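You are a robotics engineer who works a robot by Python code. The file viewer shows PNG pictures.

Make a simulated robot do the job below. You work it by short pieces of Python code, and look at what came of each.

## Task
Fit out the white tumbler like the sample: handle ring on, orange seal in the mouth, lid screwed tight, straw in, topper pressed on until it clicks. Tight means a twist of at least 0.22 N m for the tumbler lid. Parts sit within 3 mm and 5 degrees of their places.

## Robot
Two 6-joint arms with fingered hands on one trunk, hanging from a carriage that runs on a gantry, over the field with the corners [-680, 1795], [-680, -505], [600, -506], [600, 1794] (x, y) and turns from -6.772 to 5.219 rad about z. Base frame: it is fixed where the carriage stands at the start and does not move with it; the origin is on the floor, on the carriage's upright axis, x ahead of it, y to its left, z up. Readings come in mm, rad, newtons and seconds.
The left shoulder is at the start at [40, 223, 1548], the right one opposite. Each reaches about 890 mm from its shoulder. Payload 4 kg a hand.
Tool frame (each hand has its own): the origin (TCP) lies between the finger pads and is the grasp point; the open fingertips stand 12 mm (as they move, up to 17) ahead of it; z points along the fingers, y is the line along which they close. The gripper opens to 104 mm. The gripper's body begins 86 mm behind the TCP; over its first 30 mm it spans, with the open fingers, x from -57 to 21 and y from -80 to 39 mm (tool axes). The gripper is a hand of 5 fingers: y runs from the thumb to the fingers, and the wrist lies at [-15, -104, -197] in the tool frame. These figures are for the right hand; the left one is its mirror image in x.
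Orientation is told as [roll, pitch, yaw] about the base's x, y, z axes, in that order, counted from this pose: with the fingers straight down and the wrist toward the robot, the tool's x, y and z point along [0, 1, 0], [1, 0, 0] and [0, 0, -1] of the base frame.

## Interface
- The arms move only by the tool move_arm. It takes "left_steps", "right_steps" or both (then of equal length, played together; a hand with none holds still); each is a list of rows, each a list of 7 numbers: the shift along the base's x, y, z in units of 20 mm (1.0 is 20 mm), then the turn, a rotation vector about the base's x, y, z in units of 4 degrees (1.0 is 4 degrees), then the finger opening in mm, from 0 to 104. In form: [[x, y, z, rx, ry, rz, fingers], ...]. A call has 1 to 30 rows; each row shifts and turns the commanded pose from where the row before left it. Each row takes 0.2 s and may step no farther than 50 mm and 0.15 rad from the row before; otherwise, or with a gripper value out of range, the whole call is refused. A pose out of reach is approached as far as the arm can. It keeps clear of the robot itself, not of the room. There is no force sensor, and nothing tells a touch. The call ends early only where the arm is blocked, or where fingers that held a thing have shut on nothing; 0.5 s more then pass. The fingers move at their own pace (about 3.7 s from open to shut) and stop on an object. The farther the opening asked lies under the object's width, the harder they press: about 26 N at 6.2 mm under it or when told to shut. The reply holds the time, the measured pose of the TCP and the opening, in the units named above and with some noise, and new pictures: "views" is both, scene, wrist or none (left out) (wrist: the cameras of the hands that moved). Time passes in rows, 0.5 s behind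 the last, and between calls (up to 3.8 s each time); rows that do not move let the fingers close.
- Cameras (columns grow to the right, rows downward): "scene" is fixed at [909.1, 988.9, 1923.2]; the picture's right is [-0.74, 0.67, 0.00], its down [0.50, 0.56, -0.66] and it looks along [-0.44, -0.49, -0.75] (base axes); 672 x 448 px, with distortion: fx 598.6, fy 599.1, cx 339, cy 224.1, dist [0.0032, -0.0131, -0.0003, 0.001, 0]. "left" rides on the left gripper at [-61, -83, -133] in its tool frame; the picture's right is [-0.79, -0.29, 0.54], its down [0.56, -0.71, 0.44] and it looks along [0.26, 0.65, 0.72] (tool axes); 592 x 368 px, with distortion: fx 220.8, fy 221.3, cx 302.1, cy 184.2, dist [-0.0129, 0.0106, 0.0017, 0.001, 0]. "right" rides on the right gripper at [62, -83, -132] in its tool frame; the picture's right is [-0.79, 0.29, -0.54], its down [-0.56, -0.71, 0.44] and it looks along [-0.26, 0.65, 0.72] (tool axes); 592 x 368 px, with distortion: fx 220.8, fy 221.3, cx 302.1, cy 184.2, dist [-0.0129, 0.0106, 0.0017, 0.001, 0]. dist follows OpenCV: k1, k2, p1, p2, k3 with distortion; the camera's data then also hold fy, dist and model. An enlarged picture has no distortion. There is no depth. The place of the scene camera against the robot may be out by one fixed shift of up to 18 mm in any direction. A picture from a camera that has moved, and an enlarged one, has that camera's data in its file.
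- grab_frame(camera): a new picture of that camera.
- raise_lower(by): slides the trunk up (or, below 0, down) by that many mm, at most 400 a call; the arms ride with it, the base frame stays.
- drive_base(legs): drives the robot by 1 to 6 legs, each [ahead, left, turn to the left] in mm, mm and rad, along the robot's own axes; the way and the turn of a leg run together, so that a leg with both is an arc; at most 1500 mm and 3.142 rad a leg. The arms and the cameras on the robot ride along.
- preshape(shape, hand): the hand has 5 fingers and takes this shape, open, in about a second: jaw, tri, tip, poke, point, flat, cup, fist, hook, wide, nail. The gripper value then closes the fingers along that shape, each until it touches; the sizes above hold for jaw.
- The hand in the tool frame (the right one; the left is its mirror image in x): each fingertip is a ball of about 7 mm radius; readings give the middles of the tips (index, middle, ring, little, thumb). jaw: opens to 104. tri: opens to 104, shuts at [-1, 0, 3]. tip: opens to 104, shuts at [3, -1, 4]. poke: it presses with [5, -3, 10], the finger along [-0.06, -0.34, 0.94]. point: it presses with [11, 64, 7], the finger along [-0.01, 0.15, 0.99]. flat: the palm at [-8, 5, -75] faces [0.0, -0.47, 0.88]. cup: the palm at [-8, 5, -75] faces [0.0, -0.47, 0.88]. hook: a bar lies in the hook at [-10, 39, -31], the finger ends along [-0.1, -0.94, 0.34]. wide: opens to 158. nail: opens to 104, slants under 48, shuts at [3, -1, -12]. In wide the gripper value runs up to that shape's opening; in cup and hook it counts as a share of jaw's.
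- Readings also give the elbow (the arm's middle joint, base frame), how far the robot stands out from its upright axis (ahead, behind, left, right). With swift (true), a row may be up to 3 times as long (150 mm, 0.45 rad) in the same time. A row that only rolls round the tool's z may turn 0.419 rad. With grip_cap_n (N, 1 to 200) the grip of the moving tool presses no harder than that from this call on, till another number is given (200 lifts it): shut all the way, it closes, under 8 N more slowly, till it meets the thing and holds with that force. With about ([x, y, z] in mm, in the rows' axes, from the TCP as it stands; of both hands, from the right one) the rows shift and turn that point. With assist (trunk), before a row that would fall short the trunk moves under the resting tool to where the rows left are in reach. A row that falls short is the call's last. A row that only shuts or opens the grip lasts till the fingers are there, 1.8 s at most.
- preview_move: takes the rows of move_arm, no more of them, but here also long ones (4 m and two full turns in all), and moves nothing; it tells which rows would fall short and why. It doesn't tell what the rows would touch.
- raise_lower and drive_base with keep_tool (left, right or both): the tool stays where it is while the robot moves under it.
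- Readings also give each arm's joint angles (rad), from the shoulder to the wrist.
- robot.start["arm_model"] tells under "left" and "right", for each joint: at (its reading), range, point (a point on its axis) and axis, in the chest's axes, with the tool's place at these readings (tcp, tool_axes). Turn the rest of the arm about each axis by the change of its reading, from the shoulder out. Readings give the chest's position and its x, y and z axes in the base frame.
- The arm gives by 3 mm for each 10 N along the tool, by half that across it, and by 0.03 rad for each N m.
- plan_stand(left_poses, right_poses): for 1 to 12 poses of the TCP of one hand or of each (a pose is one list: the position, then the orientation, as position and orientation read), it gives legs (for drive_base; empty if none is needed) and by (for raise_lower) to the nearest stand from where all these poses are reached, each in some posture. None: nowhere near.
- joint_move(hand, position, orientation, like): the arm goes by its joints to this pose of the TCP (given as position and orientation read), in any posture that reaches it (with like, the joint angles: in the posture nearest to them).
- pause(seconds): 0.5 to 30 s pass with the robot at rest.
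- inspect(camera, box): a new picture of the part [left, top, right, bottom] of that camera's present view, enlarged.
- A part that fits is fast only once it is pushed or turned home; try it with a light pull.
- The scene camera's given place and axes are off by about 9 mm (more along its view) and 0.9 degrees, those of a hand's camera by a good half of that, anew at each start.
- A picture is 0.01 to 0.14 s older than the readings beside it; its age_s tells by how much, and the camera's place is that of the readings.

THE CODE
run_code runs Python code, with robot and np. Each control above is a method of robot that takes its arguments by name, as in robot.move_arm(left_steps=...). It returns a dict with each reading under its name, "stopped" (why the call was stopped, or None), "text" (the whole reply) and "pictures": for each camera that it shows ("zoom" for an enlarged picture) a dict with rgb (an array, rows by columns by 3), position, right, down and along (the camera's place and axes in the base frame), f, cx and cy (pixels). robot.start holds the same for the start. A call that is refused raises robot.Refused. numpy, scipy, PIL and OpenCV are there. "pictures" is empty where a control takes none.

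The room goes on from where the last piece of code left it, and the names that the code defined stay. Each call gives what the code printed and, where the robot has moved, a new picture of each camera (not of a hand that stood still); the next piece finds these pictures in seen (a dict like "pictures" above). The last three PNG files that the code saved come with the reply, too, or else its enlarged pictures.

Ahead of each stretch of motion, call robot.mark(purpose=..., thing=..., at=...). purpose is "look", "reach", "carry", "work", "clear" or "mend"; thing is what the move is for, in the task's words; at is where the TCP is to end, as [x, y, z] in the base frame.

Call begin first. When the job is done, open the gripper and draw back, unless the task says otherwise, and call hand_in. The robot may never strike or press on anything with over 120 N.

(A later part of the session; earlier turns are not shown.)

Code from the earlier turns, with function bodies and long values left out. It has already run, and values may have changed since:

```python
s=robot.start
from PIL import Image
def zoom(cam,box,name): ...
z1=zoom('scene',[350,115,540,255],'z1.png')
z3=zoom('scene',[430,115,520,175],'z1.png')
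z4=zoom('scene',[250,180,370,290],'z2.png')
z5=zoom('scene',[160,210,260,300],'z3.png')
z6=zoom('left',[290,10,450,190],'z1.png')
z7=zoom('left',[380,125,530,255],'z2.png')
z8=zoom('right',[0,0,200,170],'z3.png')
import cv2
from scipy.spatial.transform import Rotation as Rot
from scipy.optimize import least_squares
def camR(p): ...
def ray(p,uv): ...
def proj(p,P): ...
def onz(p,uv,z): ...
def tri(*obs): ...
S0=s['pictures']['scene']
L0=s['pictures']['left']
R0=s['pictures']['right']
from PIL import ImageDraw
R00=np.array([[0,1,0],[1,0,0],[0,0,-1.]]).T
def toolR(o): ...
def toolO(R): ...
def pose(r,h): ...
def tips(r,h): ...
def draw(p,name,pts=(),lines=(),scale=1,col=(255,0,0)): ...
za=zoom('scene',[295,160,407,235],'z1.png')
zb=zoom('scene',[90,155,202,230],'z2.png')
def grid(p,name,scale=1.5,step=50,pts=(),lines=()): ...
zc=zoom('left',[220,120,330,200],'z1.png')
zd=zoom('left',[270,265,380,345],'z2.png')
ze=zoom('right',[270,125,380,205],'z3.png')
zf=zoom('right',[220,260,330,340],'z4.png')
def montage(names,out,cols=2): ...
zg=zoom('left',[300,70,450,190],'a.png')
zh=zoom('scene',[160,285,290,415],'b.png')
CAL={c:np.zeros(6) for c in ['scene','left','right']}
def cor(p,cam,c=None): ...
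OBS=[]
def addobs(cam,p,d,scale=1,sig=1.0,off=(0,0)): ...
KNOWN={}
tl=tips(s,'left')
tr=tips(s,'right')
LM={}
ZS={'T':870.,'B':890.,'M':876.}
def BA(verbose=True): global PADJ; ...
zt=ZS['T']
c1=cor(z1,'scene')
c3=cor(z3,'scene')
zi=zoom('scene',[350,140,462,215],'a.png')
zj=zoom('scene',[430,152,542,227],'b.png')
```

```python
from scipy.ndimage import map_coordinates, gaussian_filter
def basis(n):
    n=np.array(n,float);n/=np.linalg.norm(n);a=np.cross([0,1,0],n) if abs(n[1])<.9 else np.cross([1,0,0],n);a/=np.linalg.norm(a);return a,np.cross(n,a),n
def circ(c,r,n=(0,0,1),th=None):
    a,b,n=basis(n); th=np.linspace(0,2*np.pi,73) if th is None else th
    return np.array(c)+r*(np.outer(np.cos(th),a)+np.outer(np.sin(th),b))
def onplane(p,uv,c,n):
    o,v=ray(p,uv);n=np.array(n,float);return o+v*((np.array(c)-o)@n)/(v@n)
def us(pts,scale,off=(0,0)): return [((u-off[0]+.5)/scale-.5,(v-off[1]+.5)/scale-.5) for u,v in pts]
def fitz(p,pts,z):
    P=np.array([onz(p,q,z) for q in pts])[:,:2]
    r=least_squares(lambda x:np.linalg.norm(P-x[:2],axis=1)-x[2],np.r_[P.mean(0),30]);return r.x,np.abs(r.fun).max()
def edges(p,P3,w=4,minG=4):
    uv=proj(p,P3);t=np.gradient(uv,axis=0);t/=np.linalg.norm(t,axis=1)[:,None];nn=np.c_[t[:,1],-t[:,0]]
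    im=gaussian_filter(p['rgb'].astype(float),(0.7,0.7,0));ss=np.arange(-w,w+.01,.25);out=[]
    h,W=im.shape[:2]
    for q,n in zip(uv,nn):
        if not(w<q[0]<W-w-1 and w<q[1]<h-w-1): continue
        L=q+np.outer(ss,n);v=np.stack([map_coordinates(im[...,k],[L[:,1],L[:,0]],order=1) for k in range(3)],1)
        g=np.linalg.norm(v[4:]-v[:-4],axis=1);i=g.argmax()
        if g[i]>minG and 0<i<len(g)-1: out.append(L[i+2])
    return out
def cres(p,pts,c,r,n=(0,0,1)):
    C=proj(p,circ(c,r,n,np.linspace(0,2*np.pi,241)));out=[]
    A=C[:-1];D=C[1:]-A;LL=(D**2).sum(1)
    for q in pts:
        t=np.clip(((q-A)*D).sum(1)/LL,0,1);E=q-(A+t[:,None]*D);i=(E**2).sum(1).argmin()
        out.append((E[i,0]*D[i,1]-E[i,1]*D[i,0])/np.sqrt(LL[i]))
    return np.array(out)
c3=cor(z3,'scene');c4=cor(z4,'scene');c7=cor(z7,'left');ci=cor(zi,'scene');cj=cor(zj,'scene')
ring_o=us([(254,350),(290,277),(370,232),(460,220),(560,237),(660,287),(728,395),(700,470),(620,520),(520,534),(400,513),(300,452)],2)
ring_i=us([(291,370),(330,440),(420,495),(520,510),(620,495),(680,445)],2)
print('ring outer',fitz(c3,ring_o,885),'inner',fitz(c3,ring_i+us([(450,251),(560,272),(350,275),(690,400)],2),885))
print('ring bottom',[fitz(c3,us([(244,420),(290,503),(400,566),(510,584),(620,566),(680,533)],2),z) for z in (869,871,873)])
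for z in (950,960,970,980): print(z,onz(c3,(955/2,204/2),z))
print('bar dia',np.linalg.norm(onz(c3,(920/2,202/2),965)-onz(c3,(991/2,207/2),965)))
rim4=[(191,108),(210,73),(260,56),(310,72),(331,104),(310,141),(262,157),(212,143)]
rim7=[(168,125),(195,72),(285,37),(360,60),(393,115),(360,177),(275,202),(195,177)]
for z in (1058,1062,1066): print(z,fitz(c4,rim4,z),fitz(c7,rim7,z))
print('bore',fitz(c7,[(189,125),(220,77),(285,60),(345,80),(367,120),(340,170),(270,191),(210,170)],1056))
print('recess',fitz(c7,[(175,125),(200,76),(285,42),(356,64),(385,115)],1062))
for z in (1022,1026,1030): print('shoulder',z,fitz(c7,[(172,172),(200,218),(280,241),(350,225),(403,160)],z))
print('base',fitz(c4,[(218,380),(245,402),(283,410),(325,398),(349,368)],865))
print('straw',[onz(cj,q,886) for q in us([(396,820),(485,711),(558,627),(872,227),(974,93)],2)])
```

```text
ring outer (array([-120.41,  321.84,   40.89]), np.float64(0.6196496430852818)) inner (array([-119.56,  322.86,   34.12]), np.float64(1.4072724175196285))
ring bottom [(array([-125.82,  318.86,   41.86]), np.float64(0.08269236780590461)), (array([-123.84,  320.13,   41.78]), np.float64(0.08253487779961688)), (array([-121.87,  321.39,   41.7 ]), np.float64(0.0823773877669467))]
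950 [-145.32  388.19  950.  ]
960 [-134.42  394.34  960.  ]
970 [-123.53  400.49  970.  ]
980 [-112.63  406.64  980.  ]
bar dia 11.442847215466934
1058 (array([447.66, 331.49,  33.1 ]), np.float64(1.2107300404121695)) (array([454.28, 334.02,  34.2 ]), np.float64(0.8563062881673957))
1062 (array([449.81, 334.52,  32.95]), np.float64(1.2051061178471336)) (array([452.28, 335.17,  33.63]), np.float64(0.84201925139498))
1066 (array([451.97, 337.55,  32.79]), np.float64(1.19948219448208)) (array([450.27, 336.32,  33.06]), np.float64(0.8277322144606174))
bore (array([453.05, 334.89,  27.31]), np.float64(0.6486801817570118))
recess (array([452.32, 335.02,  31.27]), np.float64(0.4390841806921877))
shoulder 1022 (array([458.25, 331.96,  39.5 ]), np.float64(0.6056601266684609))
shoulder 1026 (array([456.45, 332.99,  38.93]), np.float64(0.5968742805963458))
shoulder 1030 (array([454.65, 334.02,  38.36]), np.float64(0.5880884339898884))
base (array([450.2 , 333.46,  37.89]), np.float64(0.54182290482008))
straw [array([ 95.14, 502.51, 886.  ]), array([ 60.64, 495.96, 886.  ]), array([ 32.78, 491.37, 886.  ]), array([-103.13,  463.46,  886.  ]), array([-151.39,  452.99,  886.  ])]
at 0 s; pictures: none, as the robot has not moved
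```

```python
AM=s['arm_model'];JI=[0,1,3,4,5,6]
def rod(a,t):
    K=np.array([[0,-a[2],a[1]],[a[2],0,-a[0]],[-a[1],a[0],0]]);return np.eye(3)+np.sin(t)*K+(1-np.cos(t))*K@K
ARM={}
for h in AM:
    m=AM[h];ax=np.array(m['axis'])[JI];ax/=np.linalg.norm(ax,axis=1)[:,None]
    U,_,Vt=np.linalg.svd(np.array(m['tool_axes']).T)
    ARM[h]=dict(at=np.array(m['at'])[JI],ax=ax,pt=np.array(m['point'])[JI],rg=np.array(m['range'])[JI],tcp=np.array(m['tcp']),R=U@Vt)
def fk(h,q):
    m=ARM[h];R=np.eye(3);t=np.zeros(3);A=[];P=[]
    for i in range(6):
        A.append(R@m['ax'][i]);P.append(R@m['pt'][i]+t)
        Ri=rod(m['ax'][i],q[i]-m['at'][i]);t=t+R@(m['pt'][i]-Ri@m['pt'][i]);R=R@Ri
    return R@m['tcp']+t,R@m['R'],np.array(A),np.array(P)
def Rz(d): return rod([0,0,1],np.radians(d))
def Rx(d): return rod([1,0,0],np.radians(d))
def Ry(d): return rod([0,1,0],np.radians(d))
def dirv(d): return np.array([np.cos(np.radians(d)),np.sin(np.radians(d)),0])
def rv(R): return cv2.Rodrigues(R)[0].ravel()
def ik(h,B,p,R,q0,it=25):
    Rb=Rz(B[2]);p=Rb.T@(np.array(p)-[B[0],B[1],B[3]]);R=Rb.T@R;q=np.array(q0,float)
    for k in range(it):
        t,Rc,A,P=fk(h,q);e=np.r_[(p-t)/300,rv(R@Rc.T)];n=np.linalg.norm(e)
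        if n<3e-4: break
        J=np.vstack([np.cross(A,t-P).T/300,A.T]);dq=np.linalg.solve(J.T@J+(1e-4+.02*n*n)*np.eye(6),J.T@e)
        q+=dq*min(1,.6/np.abs(dq).max())
    return q,n
def margin(h,q): rg=ARM[h]['rg'];return np.minimum(q-rg[:,0],rg[:,1]-q).min()
def ikall(h,B,p,R):
    out=[];rg=ARM[h]['rg']
    for q0 in ([0,.5,1.3,0,.8,0],[0,.5,1.3,1.5,-.8,1.5],[.8,1.0,1.3,-1.5,.8,1.5],[1.5,2,1.3,0,-.8,0]):
        q,n=ik(h,B,p,R,q0,50)
        if n>1e-3: continue
        for qq in (q,np.r_[q[:3],q[3]+np.pi,-q[4],q[5]+np.pi]):
            qq=(qq+np.pi)%(2*np.pi)-np.pi
            if margin(h,qq)>0 and not any(np.abs(qq-o).max()<.05 for o in out): out.append(qq)
    return out
def jpts(h,B,q): return fk(h,q)[3]@Rz(B[2]).T+[B[0],B[1],B[3]]
def Q(r,h): return np.array(r[h+'_joint angles'])[JI]
def BB(r):
    c=r['chest position'];return [c[0],c[1],np.degrees(r['robot x, y, heading'][2]),c[2]]
def Rdown(yaw): return Rz(yaw)@R00
def Rside(h,al,up=True,pitch=0):
    z=dirv(al);x=np.array([0,0,1.])*(1 if (h=='right')==up else -1);R=np.c_[x,np.cross(z,x),z]
    return rod(dirv(al+90),np.radians(pitch))@R
B0=BB(s)
for h in ('left','right'): print(ikall(h,B0,*pose(s,h)),Q(s,h))
print(fk('left',np.zeros(6)))
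TUM=np.array([451.,335,1063])
for B in ([0,0,45,1450],[0,0,60,1400],[50,-80,70,1400],[150,-100,90,1400]):
    print(B)
    for nm,h,p,R in [('ringpick','left',[-137,393,940],Rside('left',-25,True,10)),('ringput','left',TUM+73.5*dirv(0)+[0,0,-85],Rside('left',127,False,-10)),('ringput2','left',TUM+73.5*dirv(-60)+[0,0,-85],Rside('left',67,False,-10)),
      ('hold','right',[451,335,950],Rside('right',85)),('hold2','right',[451,335,950],Rside('right',140)),('seal','left',[263,245,880],Rdown(30)),('lid','left',[77,301,890],Rdown(160)),('lid0','left',TUM,Rdown(160)),('lid1','left',TUM,Rdown(30)),('lid2','left',TUM,Rdown(-100)),('straw','left',[70,498,890],Rdown(101)),('strawin','left',[451,335,1330],Rside('left',0,True,30))]:
        print('  ',nm,ikall(h,B,p,R))
```

```text
[array([-0.56,  1.32,  2.09,  0.57, -0.7 ,  0.84]), array([-0.56,  1.32,  2.09, -2.57,  0.7 , -2.3 ]), array([-0.45,  1.49,  1.78, -2.02,  0.54, -2.73]), array([-0.45,  1.49,  1.78,  1.13, -0.54,  0.41]), array([-0.67,  1.46,  2.07,  0.47, -0.58,  1.05]), array([-0.67,  1.46,  2.07, -2.67,  0.58, -2.09])] [-0.57  1.34  2.09  0.56 -0.68  0.87]
[array([ 0.71, -0.35,  0.5 ,  2.55,  0.65, -2.63]), array([ 0.71, -0.35,  0.5 , -0.59, -0.65,  0.51])] [ 0.71 -0.35  0.5   2.54  0.65 -2.62]
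(array([   4.66,  270.5 , -873.42]), array([[-0. ,  0.8, -0.6],
       [ 1. , -0. , -0. ],
       [-0. , -0.6, -0.8]]), array([[ 0., -1.,  0.],
       [ 1.,  0., -0.],
       [ 0., -1.,  0.],
       [ 0.,  0.,  1.],
       [ 0., -1.,  0.],
       [ 0.,  0.,  1.]]), array([[  40.  ,  152.3 ,    0.  ],
       [  40.  ,  223.  ,    0.  ],
       [  70.24,  223.01, -344.14],
       [  40.01,  223.  , -443.01],
       [  39.96,  285.54, -653.01],
       [  40.02,  285.52, -707.99]]))
[0, 0, 45, 1450]
   ringpick [array([-0.72,  0.54,  1.15, -0.25,  1.18,  1.94]), array([-0.73,  0.8 ,  1.22, -0.05,  1.13,  2.05])]
   ringput []
   ringput2 []
   hold [array([ 0.04, -0.29,  1.01, -0.08,  0.51,  1.35])]
   hold2 []
   seal []
   lid []
   lid0 []
   lid1 []
   lid2 []
   straw [array([-0.15,  0.19,  1.85,  2.78,  1.36, -2.09]), array([-0.15,  0.19,  1.85, -0.37, -1.36,  1.06]), array([-0.14, -0.14,  1.63, -0.72, -1.15,  1.12]), array([-0.14, -0.14,  1.63,  2.43,  1.15, -2.03])]
   strawin []
[0, 0, 60, 1400]
   ringpick [array([-0.57,  0.6 ,  1.33, -0.55,  1.08,  2.24]), array([-0.57,  0.6 ,  1.33,  2.59, -1.08, -0.9 ]), array([-0.59,  0.88,  1.52,  2.8 , -0.93, -0.78]), array([-0.59,  0.88,  1.52, -0.34,  0.93,  2.36])]
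   ringput []
   ringput2 []
   hold [array([-0.21, -0.13,  1.63,  0.82,  0.25,  0.64]), array([-0.21, -0.13,  1.63, -2.32, -0.25, -2.51]), array([-0.18,  0.1 ,  1.35, -2.58, -0.44, -1.98]), array([-0.18,  0.1 ,  1.35,  0.56,  0.44,  1.16])]
   hold2 [array([ 0.13,  0.26,  0.85, -0.9 ,  1.06,  2.48]), array([ 0.13,  0.26,  0.85,  2.24, -1.06, -0.66]), array([ 0.09,  0.41,  1.24,  2.16, -0.9 , -0.28]), array([ 0.09,  0.41,  1.24, -0.98,  0.9 ,  2.87])]
   seal []
   lid []
   lid0 []
   lid1 []
   lid2 []
   straw [array([-0.02, -0.12,  1.86,  2.62,  1.33, -2.47]), array([-0.02, -0.12,  1.86, -0.53, -1.33,  0.67])]
   strawin []
[50, -80, 70, 1400]
   ringpick [array([-0.05,  0.57,  0.86, -0.89,  1.4 ,  2.42]), array([-0.05,  0.57,  0.86,  2.25, -1.4 , -0.72]), array([-0.09,  0.74,  1.22,  2.34, -1.23, -0.43]), array([-0.09,  0.74,  1.22, -0.8 ,  1.23,  2.71])]
   ringput []
   ringput2 []
   hold [array([-0.17, -0.16,  1.62,  1.13,  0.39,  0.3 ]), array([-0.17, -0.16,  1.62, -2.01, -0.39, -2.84]), array([-0.13,  0.02,  1.26, -2.37, -0.57, -2.24]), array([-0.13,  0.02,  1.26,  0.77,  0.57,  0.9 ])]
   hold2 [array([ 0.06,  0.24,  0.97, -0.79,  0.87,  2.43]), array([ 0.06,  0.24,  0.97,  2.35, -0.87, -0.72]), array([ 0.03,  0.41,  1.32,  2.24, -0.7 , -0.32]), array([ 0.03,  0.41,  1.32, -0.91,  0.7 ,  2.82])]
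   seal []
   lid []
   lid0 []
   lid1 []
   lid2 []
   straw [array([ 0.22, -0.33,  1.35, -0.73, -1.06,  0.72]), array([ 0.22, -0.33,  1.35,  2.42,  1.06, -2.42]), array([ 0.21, -0.07,  1.58,  2.74,  1.23, -2.58]), array([ 0.21, -0.07,  1.58, -0.4 , -1.23,  0.56])]
   strawin []
[150, -100, 90, 1400]
   ringpick []
   ringput []
   ringput2 []
   hold [array([-0.34, -0.17,  1.77,  1.24,  0.71,  0.22]), array([-0.34, -0.17,  1.77, -1.9 , -0.71, -2.92]), array([-0.31, -0.03,  1.37, -2.09, -0.87, -2.45]), array([-0.31, -0.03,  1.37,  1.05,  0.87,  0.69])]
   hold2 [array([-0.34,  0.26,  1.42, -0.26,  0.55,  2.04])]
   seal []
   lid []
   lid0 []
   lid1 []
   lid2 []
   straw [array([ 0.35, -0.19,  1.32,  2.79,  1.05, -2.87]), array([ 0.35, -0.19,  1.32, -0.35, -1.05,  0.27])]
   strawin []
at 0 s; pictures: none, as the robot has not moved
```

```python
import time
def rodb(a,t):
    K=np.array([[0,-a[2],a[1]],[a[2],0,-a[0]],[-a[1],a[0],0]]);return np.eye(3)+np.sin(t)[:,None,None]*K+(1-np.cos(t))[:,None,None]*(K@K)
def fkb(h,q):
    m=ARM[h];N=len(q);R=np.tile(np.eye(3),(N,1,1));t=np.zeros((N,3));A=np.zeros((N,6,3));P=A.copy()
    for i in range(6):
        A[:,i]=R@m['ax'][i];P[:,i]=R@m['pt'][i]+t
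        R=R@rodb(m['ax'][i],q[:,i]-m['at'][i]);t=P[:,i]-R@m['pt'][i]
    return R@m['tcp']+t,R@m['R'],A,P
def ikb(h,Bs,p,R,q,it=30):
    Bs=np.atleast_2d(np.array(Bs,float));Rb=rodb([0,0,1],-np.radians(Bs[:,2]))
    p=(Rb@(np.array(p)-Bs[:,[0,1,3]])[...,None])[...,0];R=Rb@R;q=np.array(q,float)
    for k in range(it):
        t,Rc,A,P=fkb(h,q);E=R@Rc.transpose(0,2,1)
        w=np.stack([E[:,2,1]-E[:,1,2],E[:,0,2]-E[:,2,0],E[:,1,0]-E[:,0,1]],1)/2;sn=np.linalg.norm(w,axis=1)+1e-12
        w*=(np.arctan2(sn,(np.trace(E,axis1=1,axis2=2)-1)/2)/sn)[:,None]
        e=np.c_[(p-t)/300,w];n=np.linalg.norm(e,axis=1)
        JT=np.concatenate([np.cross(A,t[:,None]-P)/300,A],2);H=JT@JT.transpose(0,2,1)
        dq=np.linalg.solve(H+(1e-5+.02*n*n)[:,None,None]*np.eye(6),JT@e[...,None])[...,0]
        q+=dq*np.minimum(1,.6/(np.abs(dq).max(1)+1e-9))[:,None]
    return q,n,np.sqrt(np.abs(np.linalg.eigvalsh(H)[:,0]))
def mb(h,q): rg=ARM[h]['rg'];return np.minimum(q-rg[:,0],rg[:,1]-q).min(1)
def reach(h,Bs,p,R):
    best=np.full(len(Bs),-1.)
    for q0 in ([0,.5,1.3,0,.8,0],[0,.5,1.3,1.5,-.8,1.5],[.8,1.0,1.3,-1.5,.8,1.5]):
        q,n,sv=ikb(h,Bs,p,R,np.tile(q0,(len(Bs),1)),22)
        for qq in (q,q*[1,1,1,1,-1,1]+[0,0,0,np.pi,0,np.pi]):
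            qq,n,sv=ikb(h,Bs,p,R,qq,8);qq=(qq+np.pi)%(2*np.pi)-np.pi
            best=np.maximum(best,np.where(n<1e-3,np.minimum(mb(h,qq),sv*4),-1))
    return best
def ikall(h,B,p,R,N=40):
    rg=ARM[h]['rg'];q0=np.random.RandomState(0).uniform(rg[:,0],rg[:,1],(N,6))
    q,n,sv=ikb(h,[B],p,R,q0,45);q=(q+np.pi)%(2*np.pi)-np.pi;out=[]
    for qq in q[(n<1e-4)&(mb(h,q)>0)]:
        if not any(np.abs(qq-o).max()<.05 for o in out): out.append(qq)
    return out
Bs=np.array([np.r_[(TUM-d*dirv(hd)-l*dirv(hd+90))[:2],hd,z] for hd in (0,15,30,45,60,75,90) for d in (450,520,590,660) for l in (0,50,100,150) for z in (1400,1475,1547,1610)])
t0=time.time()
G={'ringpick':[('left',[-137,393,940],Rside('left',a,True,10)) for a in (-20,-40)],
'ringput':[('left',TUM+73.5*dirv(hh)+[0,0,-85],Rside('left',hh+125,False,-10)) for hh in (-90,-45,0)],
'hold':[('right',[451,335,950],Rside('right',a)) for a in (60,90,120)],
'seal':[('left',[263,245,880],Rdown(a)) for a in (-60,0,60)],
'lid':[('left',[77,301,890],Rdown(a)) for a in (0,90,180)],
'lidon':[('left',TUM,Rdown(a)) for a in (90,)],
'straw':[('left',[70,498,890],Rdown(101))],
'strawin':[('left',[451,335,1330],Rside('left',a,True,30)) for a in (-60,0)]}
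res={k:np.max([reach(h,Bs,p,R) for h,p,R in v],0) for k,v in G.items()}
M=np.array(list(res.values())).T;print(time.time()-t0,list(G))
for i in np.argsort(-M.min(1))[:25]: print(Bs[i],M[i])
```

```text
2.0540664196014404 ['ringpick', 'ringput', 'hold', 'seal', 'lid', 'lidon', 'straw', 'strawin']
[  15.05  -89.9    30.   1400.  ] [0.34 0.22 0.04 0.43 0.25 0.1  0.6  0.52]
[ 104.52 -152.9    45.   1400.  ] [0.46 0.26 0.14 0.45 0.62 0.01 0.76 0.32]
[ -95.58  -38.3    30.   1400.  ] [0.26 0.13 0.22 0.36 0.31 0.01 0.44 0.44]
[  75.67  -54.9    30.   1400.  ] [ 0.3   0.25  0.07  0.47  0.14 -0.02  0.52  0.63]
[  -9.95  -46.6    30.   1400.  ] [ 0.21  0.18  0.21  0.41  0.21 -0.02  0.56  0.57]
[ -80.07   37.41   15.   1400.  ] [-0.02  0.2   0.08  0.47  0.17  0.09  0.44  0.65]
[  19.66 -167.05   45.   1400.  ] [ 0.67  0.2  -0.03  0.31  0.77  0.02  0.59  0.38]
[ -93.01   85.7    15.   1400.  ] [-0.04  0.09  0.14  0.33 -0.01 -0.02  0.32  0.51]
[ -12.46   55.53   15.   1400.  ] [-0.05  0.16  0.14  0.49  0.11 -0.04  0.39  0.45]
[-120.58    5.     30.   1400.  ] [ 0.23  0.06  0.29  0.26  0.24 -0.05  0.29  0.4 ]
[ -15.69 -131.69   45.   1400.  ] [ 0.55  0.15  0.24  0.33  0.69 -0.06  0.48  0.26]
[   1.  185.    0. 1475.] [ 0.18 -0.08  0.13  0.32 -0.01 -0.1   0.21  0.04]
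[  50.67  -11.6    30.   1475.  ] [ 0.37  0.26  0.15  0.5   0.33 -0.1   0.61  0.59]
[ -25.4   103.82   15.   1475.  ] [ 0.2   0.17  0.19  0.36  0.08 -0.1   0.34  0.41]
[-105.96  134.     15.   1400.  ] [-0.05  0.02  0.21  0.19 -0.08 -0.1   0.21  0.35]
[-173.57  115.88   15.   1400.  ] [ 0.03  0.1  -0.03  0.22 -0.11  0.02  0.19  0.34]
[  69.16 -117.55   45.   1400.  ] [ 0.48  0.16  0.21  0.3   0.67 -0.11  0.64  0.34]
[-118.9  182.3   15.  1475. ] [ 0.17  0.02  0.06  0.14 -0.07 -0.11  0.32  0.2 ]
[ -69.  235.    0. 1475.] [ 0.14 -0.11  0.15  0.18 -0.05 -0.07  0.33  0.19]
[  55.16   73.64   15.   1475.  ] [ 0.26  0.26  0.08  0.52  0.1  -0.11  0.36  0.23]
[ -34.95   -3.3    30.   1400.  ] [ 0.14  0.07  0.29  0.36  0.19 -0.12  0.45  0.54]
[ -59.95   40.     30.   1475.  ] [ 0.38  0.12  0.29  0.26  0.31 -0.14  0.3   0.4 ]
[  33.81  -82.19   45.   1475.  ] [ 0.62  0.19  0.06  0.33  0.74 -0.14  0.48  0.22]
[ -69.  235.    0. 1400.] [-0.11  0.02  0.16  0.1  -0.15 -0.14  0.1   0.22]
[ 154.02 -103.41   45.   1400.  ] [ 0.37  0.24  0.07  0.47  0.34 -0.15  0.68  0.45]
at 0 s; pictures: none, as the robot has not moved
```

```python
par=np.array([(d,l,z) for d in (330,380,430,480,530,580,630) for l in (100,150,200,250,300) for z in (1330,1380,1430,1480,1530,1580)])
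Bs=np.c_[TUM[0]-par[:,0],TUM[1]-par[:,1],np.zeros(len(par)),par[:,2]]
def yawrange(h,Bs,p,y0=0):
    best=np.zeros((len(Bs),3))
    for k,q0 in enumerate(([0.3,.1,1.6,0,-1.2,0],[0.3,.1,1.6,2.6,1.2,-2.6],[0.3,.1,1.6,-2.6,1.2,2.6])):
        qs,n,sv=ikb(h,Bs,p,Rdown(y0),np.tile(q0,(len(Bs),1)),30);ok0=(n<1e-3)&(mb(h,qs)>.04);ext=[]
        for sg in (1,-1):
            q=qs.copy();ok=ok0.copy();e=np.zeros(len(Bs))
            for a in range(6,300,6):
                q2,n,sv=ikb(h,Bs,p,Rdown(y0+sg*a),q,7);ok&=(n<1e-3)&(mb(h,q2)>.04)&(np.abs(q2-q).max(1)<.5)&(sv>.03);e[ok]=sg*a;q=q2
            ext.append(e+y0)
        b=(ext[0]-ext[1])>(best[:,0]-best[:,1]);best[b]=np.c_[ext[0],ext[1],np.full(len(Bs),k)][b]
    return best
yr=yawrange('left',Bs,TUM,-30)
als=(30,60,90,120,150)
hd=np.array([reach('right',Bs,[451,335,955],Rside('right',a)) for a in als]).T
for i in np.argsort(-(yr[:,0]-yr[:,1])):
    if hd[i].max()>.05 and yr[i,0]-yr[i,1]>150: print(par[i],yr[i],hd[i])
```

```text
[ 630  200 1330] [ 90. -78.   0.] [-1.   -0.09  0.09 -1.   -1.  ]
at 0 s; pictures: none, as the robot has not moved
```

```python
yrs=[yawrange('left',Bs,TUM,y0) for y0 in (-150,-90,-30)]
for i in np.argsort(-np.max([y[:,0]-y[:,1] for y in yrs],0))[:210]:
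    if hd[i].max()>.05: print(par[i],[y[i] for y in yrs],hd[i])
print()
for i in np.argsort(-np.max([y[:,0]-y[:,1] for y in yrs],0))[:15]:
    print(par[i],[y[i] for y in yrs],hd[i])
```

```text
[ 530  150 1430] [array([0., 0., 0.]), array([ -24., -102.,    2.]), array([ -24., -102.,    2.])] [-1.    0.02  0.12 -1.   -1.  ]
[ 330  200 1480] [array([0., 0., 0.]), array([-12., -90.,   0.]), array([-12., -90.,   0.])] [-1.   -0.07 -0.02  0.08 -1.  ]
[ 380  150 1480] [array([0., 0., 0.]), array([ -24., -102.,    2.]), array([ -24., -102.,    2.])] [-1.    0.    0.08  0.16 -1.  ]
[ 330  100 1530] [array([0., 0., 0.]), array([ -30., -108.,    2.]), array([ -30., -108.,    2.])] [-1.    0.13  0.21 -1.   -1.  ]
[ 330  150 1480] [array([0., 0., 0.]), array([ -24., -102.,    2.]), array([ -24., -102.,    2.])] [-0.22 -0.02  0.05  0.15 -1.  ]
[ 580  150 1380] [array([0., 0., 0.]), array([ -24., -102.,    2.]), array([ -24., -102.,    2.])] [-0.11 -0.04  0.1  -1.   -1.  ]
[ 430  150 1480] [array([0., 0., 0.]), array([ -24., -102.,    2.]), array([ -24., -102.,    2.])] [-1.    0.03  0.11 -1.   -1.  ]
[ 480  150 1430] [array([0., 0., 0.]), array([-18., -96.,   2.]), array([-18., -96.,   2.])] [-0.12 -0.04  0.07 -1.   -1.  ]
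[ 480  100 1480] [array([0., 0., 0.]), array([ -36., -108.,    2.]), array([0., 0., 0.])] [-1.    0.12  0.22 -1.   -1.  ]
[ 430  150 1430] [array([0., 0., 0.]), array([-24., -96.,   2.]), array([-24., -96.,   2.])] [-0.22 -0.08  0.03  0.16 -1.  ]
[ 530  100 1430] [array([0., 0., 0.]), array([ -36., -108.,    2.]), array([0., 0., 0.])] [-0.06  0.07  0.19 -1.   -1.  ]
[ 580  100 1380] [array([0., 0., 0.]), array([ -36., -108.,    2.]), array([0., 0., 0.])] [-0.07 -0.    0.18 -1.   -1.  ]
[ 430  200 1430] [array([0., 0., 0.]), array([-30., -96.,   2.]), array([ -6., -72.,   0.])] [-1.   -0.13 -0.05  0.09 -1.  ]
[ 580  150 1330] [array([0., 0., 0.]), array([-24., -90.,   2.]), array([-24., -90.,   2.])] [-0.19 -0.19  0.06 -1.   -1.  ]
[ 380  150 1430] [array([0., 0., 0.]), array([-30., -96.,   2.]), array([-30., -96.,   2.])] [-0.22 -0.12  0.01  0.14 -1.  ]
[ 430  100 1480] [array([0., 0., 0.]), array([ -36., -102.,    2.]), array([0., 0., 0.])] [-0.15  0.1   0.19 -1.   -1.  ]
[ 380  100 1480] [array([0., 0., 0.]), array([ -36., -102.,    2.]), array([0., 0., 0.])] [-0.24  0.07  0.17  0.23 -1.  ]
[ 380  200 1430] [array([0., 0., 0.]), array([ -36., -102.,    2.]), array([-12., -78.,   0.])] [-0.21 -0.17 -0.08  0.07 -1.  ]
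[ 530  150 1380] [array([0., 0., 0.]), array([-24., -90.,   2.]), array([-24., -90.,   2.])] [-0.16 -0.12  0.05 -1.   -1.  ]
[ 530  200 1330] [array([0., 0., 0.]), array([0., 0., 0.]), array([-24., -84.,   2.])] [-0.28 -0.31 -0.05  0.1  -1.  ]
[ 530  100 1380] [array([0., 0., 0.]), array([-36., -96.,   2.]), array([0., 0., 0.])] [-0.12 -0.06  0.14 -1.   -1.  ]
[ 480  200 1380] [array([0., 0., 0.]), array([-30., -90.,   2.]), array([  0., -60.,   0.])] [-0.24 -0.22 -0.06  0.07 -1.  ]
[ 480  100 1430] [array([0., 0., 0.]), array([-36., -96.,   2.]), array([0., 0., 0.])] [-0.17  0.02  0.16 -1.   -1.  ]
[ 530  150 1330] [array([0., 0., 0.]), array([0., 0., 0.]), array([-24., -84.,   2.])] [-0.25 -0.27  0.03  0.16 -1.  ]
[ 480  150 1380] [array([0., 0., 0.]), array([0., 0., 0.]), array([-24., -84.,   2.])] [-0.23 -0.18  0.03  0.16 -1.  ]
[ 330  100 1480] [array([0., 0., 0.]), array([-36., -96.,   2.]), array([0., 0., 0.])] [-0.25  0.06  0.15  0.23 -1.  ]
[ 330  150 1430] [array([0., 0., 0.]), array([-36., -96.,   2.]), array([0., 0., 0.])] [-0.2  -0.14 -0.02  0.12  0.09]
[ 580  100 1330] [array([0., 0., 0.]), array([-36., -96.,   2.]), array([0., 0., 0.])] [-0.13 -0.12  0.15 -1.   -1.  ]
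[ 380  100 1430] [array([0., 0., 0.]), array([-36., -90.,   2.]), array([0., 0., 0.])] [-0.17 -0.04  0.1   0.22 -1.  ]
[ 430  200 1380] [array([0., 0., 0.]), array([-36., -90.,   2.]), array([-12., -54.,   0.])] [-0.28 -0.29 -0.09  0.06 -1.  ]
[ 430  150 1380] [array([0., 0., 0.]), array([0., 0., 0.]), array([-30., -84.,   2.])] [-0.26 -0.24 -0.    0.14 -1.  ]
[ 430  100 1430] [array([0., 0., 0.]), array([-36., -90.,   2.]), array([0., 0., 0.])] [-0.28 -0.01  0.13  0.24 -1.  ]
[ 330  100 1430] [array([0., 0., 0.]), array([-36., -90.,   2.]), array([0., 0., 0.])] [-0.15 -0.06  0.08  0.21  0.18]
[ 330  200 1380] [array([0., 0., 0.]), array([-48., -96.,   2.]), array([0., 0., 0.])] [-0.36 -0.38 -0.17  0.    0.05]
[ 330  150 1380] [array([0., 0., 0.]), array([-42., -90.,   2.]), array([0., 0., 0.])] [-0.34 -0.32 -0.07  0.09  0.12]
[ 430  100 1380] [array([0., 0., 0.]), array([0., 0., 0.]), array([-30., -78.,   2.])] [-0.2  -0.16  0.09  0.22 -1.  ]
[ 380  100 1380] [array([0., 0., 0.]), array([0., 0., 0.]), array([-30., -78.,   2.])] [-0.25 -0.19  0.07  0.21  0.22]
[ 480  150 1330] [array([0., 0., 0.]), array([0., 0., 0.]), array([-30., -78.,   2.])] [-0.32 -0.32 -0.    0.14 -1.  ]
[ 480  200 1330] [array([0., 0., 0.]), array([0., 0., 0.]), array([-30., -78.,   2.])] [-0.34 -0.4  -0.09  0.07 -1.  ]
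[ 530  100 1330] [array([0., 0., 0.]), array([0., 0., 0.]), array([-30., -78.,   2.])] [-0.22 -0.17  0.13  0.24 -1.  ]
[ 480  100 1330] [array([0., 0., 0.]), array([0., 0., 0.]), array([-30., -72.,   2.])] [-0.27 -0.22  0.1   0.22 -1.  ]
[ 430  100 1330] [array([0., 0., 0.]), array([0., 0., 0.]), array([-30., -60.,   2.])] [-0.36 -0.28  0.07  0.19  0.16]
[ 330  100 1380] [array([0., 0., 0.]), array([0., 0., 0.]), array([0., 0., 0.])] [-0.29 -0.22  0.04  0.19  0.2 ]
[ 330  150 1330] [array([0., 0., 0.]), array([0., 0., 0.]), array([0., 0., 0.])] [-0.56 -0.5  -0.14  0.05  0.09]
[ 480  100 1380] [array([0., 0., 0.]), array([0., 0., 0.]), array([0., 0., 0.])] [-0.27 -0.11  0.12  0.24 -1.  ]
[ 330  100 1330] [array([0., 0., 0.]), array([0., 0., 0.]), array([0., 0., 0.])] [-0.52 -0.39 -0.01  0.15  0.17]
[ 380  100 1330] [array([0., 0., 0.]), array([0., 0., 0.]), array([0., 0., 0.])] [-0.45 -0.33  0.03  0.15  0.19]
[ 380  200 1330] [array([0., 0., 0.]), array([0., 0., 0.]), array([0., 0., 0.])] [-0.49 -0.53 -0.2  -0.01  0.05]
[ 380  150 1380] [array([0., 0., 0.]), array([0., 0., 0.]), array([0., 0., 0.])] [-0.3  -0.29 -0.04  0.12  0.08]
[ 380  150 1330] [array([0., 0., 0.]), array([0., 0., 0.]), array([0., 0., 0.])] [-0.49 -0.44 -0.09  0.09  0.12]
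[ 430  150 1330] [array([0., 0., 0.]), array([0., 0., 0.]), array([0., 0., 0.])] [-0.4  -0.38 -0.04  0.12  0.1 ]

[ 530  200 1580] [array([0., 0., 0.]), array([ 138., -138.,    0.]), array([ 138., -138.,    0.])] [-1. -1. -1. -1. -1.]
[ 530  250 1580] [array([0., 0., 0.]), array([ 144., -132.,    0.]), array([ 144., -132.,    0.])] [-1. -1. -1. -1. -1.]
[ 580  200 1480] [array([0., 0., 0.]), array([ 138., -132.,    0.]), array([ 138., -132.,    0.])] [-1. -1. -1. -1. -1.]
[ 530  300 1580] [array([0., 0., 0.]), array([ 150., -120.,    0.]), array([ 150., -120.,    0.])] [-1. -1. -1. -1. -1.]
[ 580  250 1480] [array([0., 0., 0.]), array([ 144., -126.,    0.]), array([ 144., -126.,    0.])] [-1. -1. -1. -1. -1.]
[ 580  300 1480] [array([0., 0., 0.]), array([ 144., -114.,    0.]), array([ 144., -114.,    0.])] [-1. -1. -1. -1. -1.]
[ 480  300 1580] [array([ -12., -150.,    2.]), array([ 138., -114.,    0.]), array([ 138., -114.,    0.])] [-1. -1. -1. -1. -1.]
[ 480  250 1580] [array([0., 0., 0.]), array([ 132., -114.,    0.]), array([ 132., -114.,    0.])] [-1. -1. -1. -1. -1.]
[ 530  300 1530] [array([0., 0., 0.]), array([ 132., -108.,    0.]), array([ 132., -108.,    0.])] [-1. -1. -1. -1. -1.]
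[ 530  250 1530] [array([ -12., -150.,    2.]), array([ 126., -108.,    0.]), array([ 126., -108.,    0.])] [-1. -1. -1. -1. -1.]
[ 330  300 1580] [array([0., 0., 0.]), array([ 120., -114.,    0.]), array([ 120., -114.,    0.])] [-1. -1. -1. -1. -1.]
[ 380  300 1580] [array([0., 0., 0.]), array([ 126., -108.,    0.]), array([ 126., -108.,    0.])] [-1. -1. -1. -1. -1.]
[ 430  250 1580] [array([0., 0., 0.]), array([ 126., -108.,    0.]), array([ 126., -108.,    0.])] [-1. -1. -1. -1. -1.]
[ 430  300 1580] [array([0., 0., 0.]), array([ 126., -108.,    0.]), array([ 126., -108.,    0.])] [-1. -1. -1. -1. -1.]
[ 580  200 1530] [array([0., 0., 0.]), array([ 120., -114.,    0.]), array([ 120., -114.,    0.])] [-1. -1. -1. -1. -1.]
at 0 s; pictures: none, as the robot has not moved
```

```python
par=np.array([(d,l,z) for d in (380,430,480,510,540,570,600,630) for l in (140,170,200,230) for z in (1400,1440,1480,1520,1560,1600)])
Bs=np.c_[TUM[0]-par[:,0],TUM[1]-par[:,1],np.zeros(len(par)),par[:,2]]
yr=yawrange('left',Bs,TUM,-30)
opts=[(a,pt) for pt in (15,30,40) for a in (60,75,90)]
hd=np.array([reach('right',Bs,[451,335,990],Rside('right',a,True,pt)) for a,pt in opts]).T
print(opts)
for i in np.argsort(-(yr[:,0]-yr[:,1])):
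    if hd[i].max()>.05 and yr[i,0]-yr[i,1]>110: print(par[i],yr[i],hd[i])
```

```text
[(60, 15), (75, 15), (90, 15), (60, 30), (75, 30), (90, 30), (60, 40), (75, 40), (90, 40)]
[ 600  200 1480] [ 120. -114.    0.] [-1.    0.05 -1.   -0.05 -0.13 -0.03 -0.12 -0.02  0.01]
[ 570  200 1480] [ 120. -108.    0.] [-0.04 -0.07  0.08 -0.08 -0.12  0.   -0.15 -0.05  0.01]
[ 510  170 1600] [  30. -144.    0.] [-1.   -1.   -1.   -1.    0.09 -1.   -0.02 -0.13 -0.01]
[ 480  140 1600] [  -6. -180.    0.] [-1.   -1.   -1.    0.04 -0.01  0.07 -0.   -0.08  0.06]
[ 540  170 1560] [  24. -138.    0.] [-1.   -1.   -1.   -0.1  -0.07  0.06 -0.03 -0.14  0.02]
[ 570  170 1560] [  48. -114.    0.] [-1.   -1.   -1.   -1.    0.07 -1.   -0.   -0.08  0.01]
[ 630  170 1440] [  42. -108.    0.] [-0.14 -0.03  0.01 -0.07  0.    0.07 -0.07  0.01  0.07]
[ 570  170 1520] [  24. -126.    0.] [-1.    0.11 -1.   -1.   -0.08  0.03 -0.06 -0.02  0.05]
[ 630  170 1400] [  30. -114.    0.] [-0.23 -0.04  0.06 -0.18 -0.02  0.08 -0.11 -0.11 -0.12]
[ 600  170 1480] [  30. -114.    0.] [ 0.01  0.   -1.   -1.   -0.05  0.05 -0.07  0.02  0.06]
[ 510  140 1600] [   0. -144.    0.] [-1.   -1.   -1.    0.01  0.02  0.14 -0.   -0.08  0.05]
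[ 540  140 1560] [   0. -138.    0.] [-1.   -1.   -1.   -1.   -0.03  0.08  0.   -0.04  0.08]
[ 480  200 1560] [  30. -108.    0.] [-1.    0.07 -1.   -0.06 -0.16 -0.03 -0.12 -0.23 -0.04]
[ 540  170 1520] [ -18. -150.    2.] [ 0.02  0.01  0.11 -1.   -0.08  0.04 -0.09 -0.02  0.04]
[ 600  170 1440] [  18. -114.    0.] [-0.19 -0.05  0.06 -0.14 -0.    0.07 -0.11 -0.04 -0.05]
[ 540  140 1600] [  12. -120.    0.] [-1.   -1.   -1.   -1.   -1.   -1.   -0.01 -0.06  0.08]
[ 510  170 1560] [  12. -120.    0.] [-1.    0.11 -1.   -0.2  -0.1   0.02 -0.06 -0.13  0.02]
[ 510  140 1560] [ -24. -150.    2.] [ 0.08  0.1  -1.   -0.17 -0.04  0.08 -0.02 -0.03  0.08]
[ 540  140 1520] [ -24. -150.    2.] [ 0.01  0.04  0.12 -1.   -0.01  0.09 -0.09  0.    0.09]
[ 600  140 1560] [ 30. -96.   0.] [-1.   -1.   -1.   -1.   -1.   -1.    0.02  0.05 -1.  ]
[ 600  140 1440] [   0. -126.    0.] [-0.16  0.    0.11 -0.09 -0.02  0.11 -0.06  0.03 -0.05]
[ 570  170 1480] [  18. -108.    0.] [-0.1  -0.04  0.05 -1.   -0.04  0.05 -0.1  -0.01  0.05]
[ 570  140 1520] [   0. -126.    0.] [ 0.07  0.08 -1.   -1.   -0.01  0.09 -0.01  0.04  0.1 ]
[ 570  140 1560] [  12. -114.    0.] [-1.   -1.   -1.    0.07  0.   -1.    0.03 -0.06  0.05]
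[ 600  140 1520] [  12. -108.    0.] [-1.   -1.   -1.   -1.   -0.01  0.09  0.01  0.02  0.09]
[ 600  140 1480] [   6. -114.    0.] [-0.04  0.03  0.15 -1.    0.02  0.11 -0.02  0.    0.11]
[ 630  140 1440] [  12. -108.    0.] [-0.12  0.01  0.11 -0.1   0.06  0.12 -0.03  0.06  0.04]
[ 630  140 1400] [   6. -114.    0.] [-0.16  0.02  0.11 -0.24 -0.01  0.09 -0.07 -0.04 -0.1 ]
[ 630  140 1520] [ 30. -90.   0.] [-1.   -1.   -1.    0.06  0.1  -1.   -0.01 -0.06 -1.  ]
[ 380  200 1600] [  12. -108.    0.] [-1.    0.04  0.06 -0.07 -0.14 -0.06 -0.22 -0.25 -0.09]
[ 430  170 1600] [ -18. -138.    2.] [-1.    0.12 -1.   -0.02 -0.09  0.01 -0.28 -0.17 -0.01]
[ 630  140 1480] [ 18. -96.   0.] [ 0.07  0.12 -1.   -1.    0.01  0.05  0.01 -0.12  0.11]
[ 430  140 1600] [ -24. -138.    2.] [ 0.1   0.12  0.16 -0.05 -0.06  0.06 -1.   -0.1   0.04]
[ 570  140 1480] [ -24. -138.    2.] [-0.1  -0.    0.1  -1.    0.02  0.1  -0.07  0.02  0.1 ]
[ 480  140 1560] [ -24. -138.    2.] [ 0.06  0.07  0.12 -0.19 -0.05  0.07 -0.04 -0.03  0.07]
[ 480  170 1560] [   6. -108.    0.] [ 0.04  0.04  0.09 -0.21 -0.11  0.02 -0.08 -0.12  0.02]
[ 380  170 1600] [ -18. -132.    2.] [ 0.04  0.06  0.08 -0.06 -0.12 -0.01 -0.31 -0.19 -0.03]
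at 0 s; pictures: none, as the robot has not moved
```

```python
BAR=np.array([-137,393,935.])
def stand(H,d=590,l=200,z=1475): return np.r_[(TUM-d*dirv(H)-l*dirv(H+90))[:2],H,z]
for H in (0,10,20,30):
  for z in (1400,1475):
    B=stand(H,z=z);print('B',B)
    for bp in (60,80):
        print('  pick',bp,ikall('left',B,BAR,Rside('left',-78.5+bp,False,8)))
        for hh in (150,165):
            h=H+hh;print('  put',bp,hh,ikall('left',B,TUM+73.5*dirv(h)+[0,0,-83],Rside('left',h-180-bp,True,-8)))
```

```text
B [-139.  135.    0. 1400.]
  pick 60 []
  put 60 150 [array([ 0.28,  0.42,  0.96,  2.22, -1.22, -0.26]), array([ 0.34,  0.29,  0.54, -0.93,  1.37,  2.53])]
  put 60 165 [array([ 0.04,  0.4 ,  1.3 ,  2.34, -0.82, -0.31]), array([ 0.08,  0.22,  0.97, -0.77,  0.99,  2.5 ])]
  pick 80 []
  put 80 150 []
  put 80 165 [array([ 0.31,  0.4 ,  0.94,  2.17, -1.29, -0.24]), array([ 0.37,  0.28,  0.49, -1.  ,  1.44,  2.53])]
B [-139.  135.    0. 1475.]
  pick 60 [array([-0.99,  0.33,  1.11, -0.71,  1.5 , -1.29]), array([-1.01,  0.55,  1.38,  2.62, -1.33,  2.05])]
  put 60 150 []
  put 60 165 [array([ 0.24,  0.33,  0.76,  2.4 , -1.1 , -0.59]), array([ 0.31,  0.17,  0.36, -0.71,  1.27,  2.21])]
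  pick 80 [array([-1.04,  0.17,  1.16, -0.49,  1.4 , -1.36]), array([-1.06,  0.42,  1.33,  2.86, -1.29,  1.91])]
  put 80 150 []
  put 80 165 []
B [ -95.31   35.59   10.   1400.  ]
  pick 60 [array([-1.13,  0.69,  1.26, -0.52,  1.57, -1.23])]
  put 60 150 [array([ 0.28,  0.42,  0.96,  2.22, -1.22, -0.26]), array([ 0.34,  0.29,  0.54, -0.93,  1.37,  2.53])]
  put 60 165 [array([ 0.04,  0.4 ,  1.3 ,  2.34, -0.82, -0.31]), array([ 0.08,  0.22,  0.97, -0.77,  0.99,  2.5 ])]
  pick 80 []
  put 80 150 []
  put 80 165 [array([ 0.31,  0.4 ,  0.94,  2.17, -1.29, -0.24]), array([ 0.37,  0.28,  0.49, -1.  ,  1.44,  2.53])]
B [ -95.31   35.59   10.   1475.  ]
  pick 60 [array([-0.81,  0.54,  0.82, -0.74,  1.75, -1.26]), array([-0.84,  0.73,  1.11,  2.6 , -1.6 ,  2.11])]
  put 60 150 []
  put 60 165 [array([ 0.24,  0.33,  0.76,  2.4 , -1.1 , -0.59]), array([ 0.31,  0.17,  0.36, -0.71,  1.27,  2.21])]
  pick 80 [array([-0.93,  0.43,  0.95, -0.46,  1.59, -1.27])]
  put 80 150 []
  put 80 165 []
B [ -35.01  -54.73   20.   1400.  ]
  pick 60 [array([-0.82,  0.82,  0.82, -0.67,  1.93, -1.19]), array([-0.85,  1.03,  1.07,  2.72, -1.78,  2.16])]
  put 60 150 [array([ 0.28,  0.42,  0.96,  2.22, -1.22, -0.26]), array([ 0.34,  0.29,  0.54, -0.93,  1.37,  2.53])]
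  put 60 165 [array([ 0.04,  0.4 ,  1.3 ,  2.34, -0.82, -0.31]), array([ 0.08,  0.22,  0.97, -0.77,  0.99,  2.5 ])]
  pick 80 [array([-1.01,  0.75,  1.02, -0.33,  1.69, -1.17])]
  put 80 150 []
  put 80 165 [array([ 0.31,  0.4 ,  0.94,  2.17, -1.29, -0.24]), array([ 0.37,  0.28,  0.49, -1.  ,  1.44,  2.53])]
B [ -35.01  -54.73   20.   1475.  ]
  pick 60 []
  put 60 150 []
  put 60 165 [array([ 0.24,  0.33,  0.76,  2.4 , -1.1 , -0.59]), array([ 0.31,  0.17,  0.36, -0.71,  1.27,  2.21])]
  pick 80 [array([-0.56,  0.6 ,  0.38, -0.66,  1.97, -1.25]), array([-0.62,  0.77,  0.69,  2.69, -1.82,  2.15])]
  put 80 150 []
  put 80 165 []
B [  40.05 -133.21   30.   1400.  ]
  pick 60 []
  put 60 150 [array([ 0.28,  0.42,  0.96,  2.22, -1.22, -0.26]), array([ 0.34,  0.29,  0.54, -0.93,  1.37,  2.53])]
  put 60 165 [array([ 0.04,  0.4 ,  1.3 ,  2.34, -0.82, -0.31]), array([ 0.08,  0.22,  0.97, -0.77,  0.99,  2.5 ])]
  pick 80 []
  put 80 150 []
  put 80 165 [array([ 0.31,  0.4 ,  0.94,  2.17, -1.29, -0.24]), array([ 0.37,  0.28,  0.49, -1.  ,  1.44,  2.53])]
B [  40.05 -133.21   30.   1475.  ]
  pick 60 []
  put 60 150 []
  put 60 165 [array([ 0.24,  0.33,  0.76,  2.4 , -1.1 , -0.59]), array([ 0.31,  0.17,  0.36, -0.71,  1.27,  2.21])]
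  pick 80 []
  put 80 150 []
  put 80 165 []
at 0 s; pictures: none, as the robot has not moved
```

```python
zk=zoom('scene',[300,10,470,190],'a.png');ck=cor(zk,'scene')
P=jpts('left',B0,Q(s,'left'));pl,Rl=pose(s,'left')
def ring_view(p,c,r): return proj(p,circ(c,r,np.array(c)-p['position']))
draw(zk,'a.png',proj(ck,np.vstack([P[3:],L0['position']])),[ring_view(ck,P[4],50),ring_view(ck,L0['position'],25)],scale=2)
zl=zoom('scene',[90,40,230,200],'b.png');cl=cor(zl,'scene');P=jpts('right',B0,Q(s,'right'))
draw(zl,'b.png',proj(cl,np.vstack([P[3:],R0['position']])),[ring_view(cl,P[4],50),ring_view(cl,R0['position'],25)],scale=2)
```

```text
at 0 s; pictures: a.png, b.png
```

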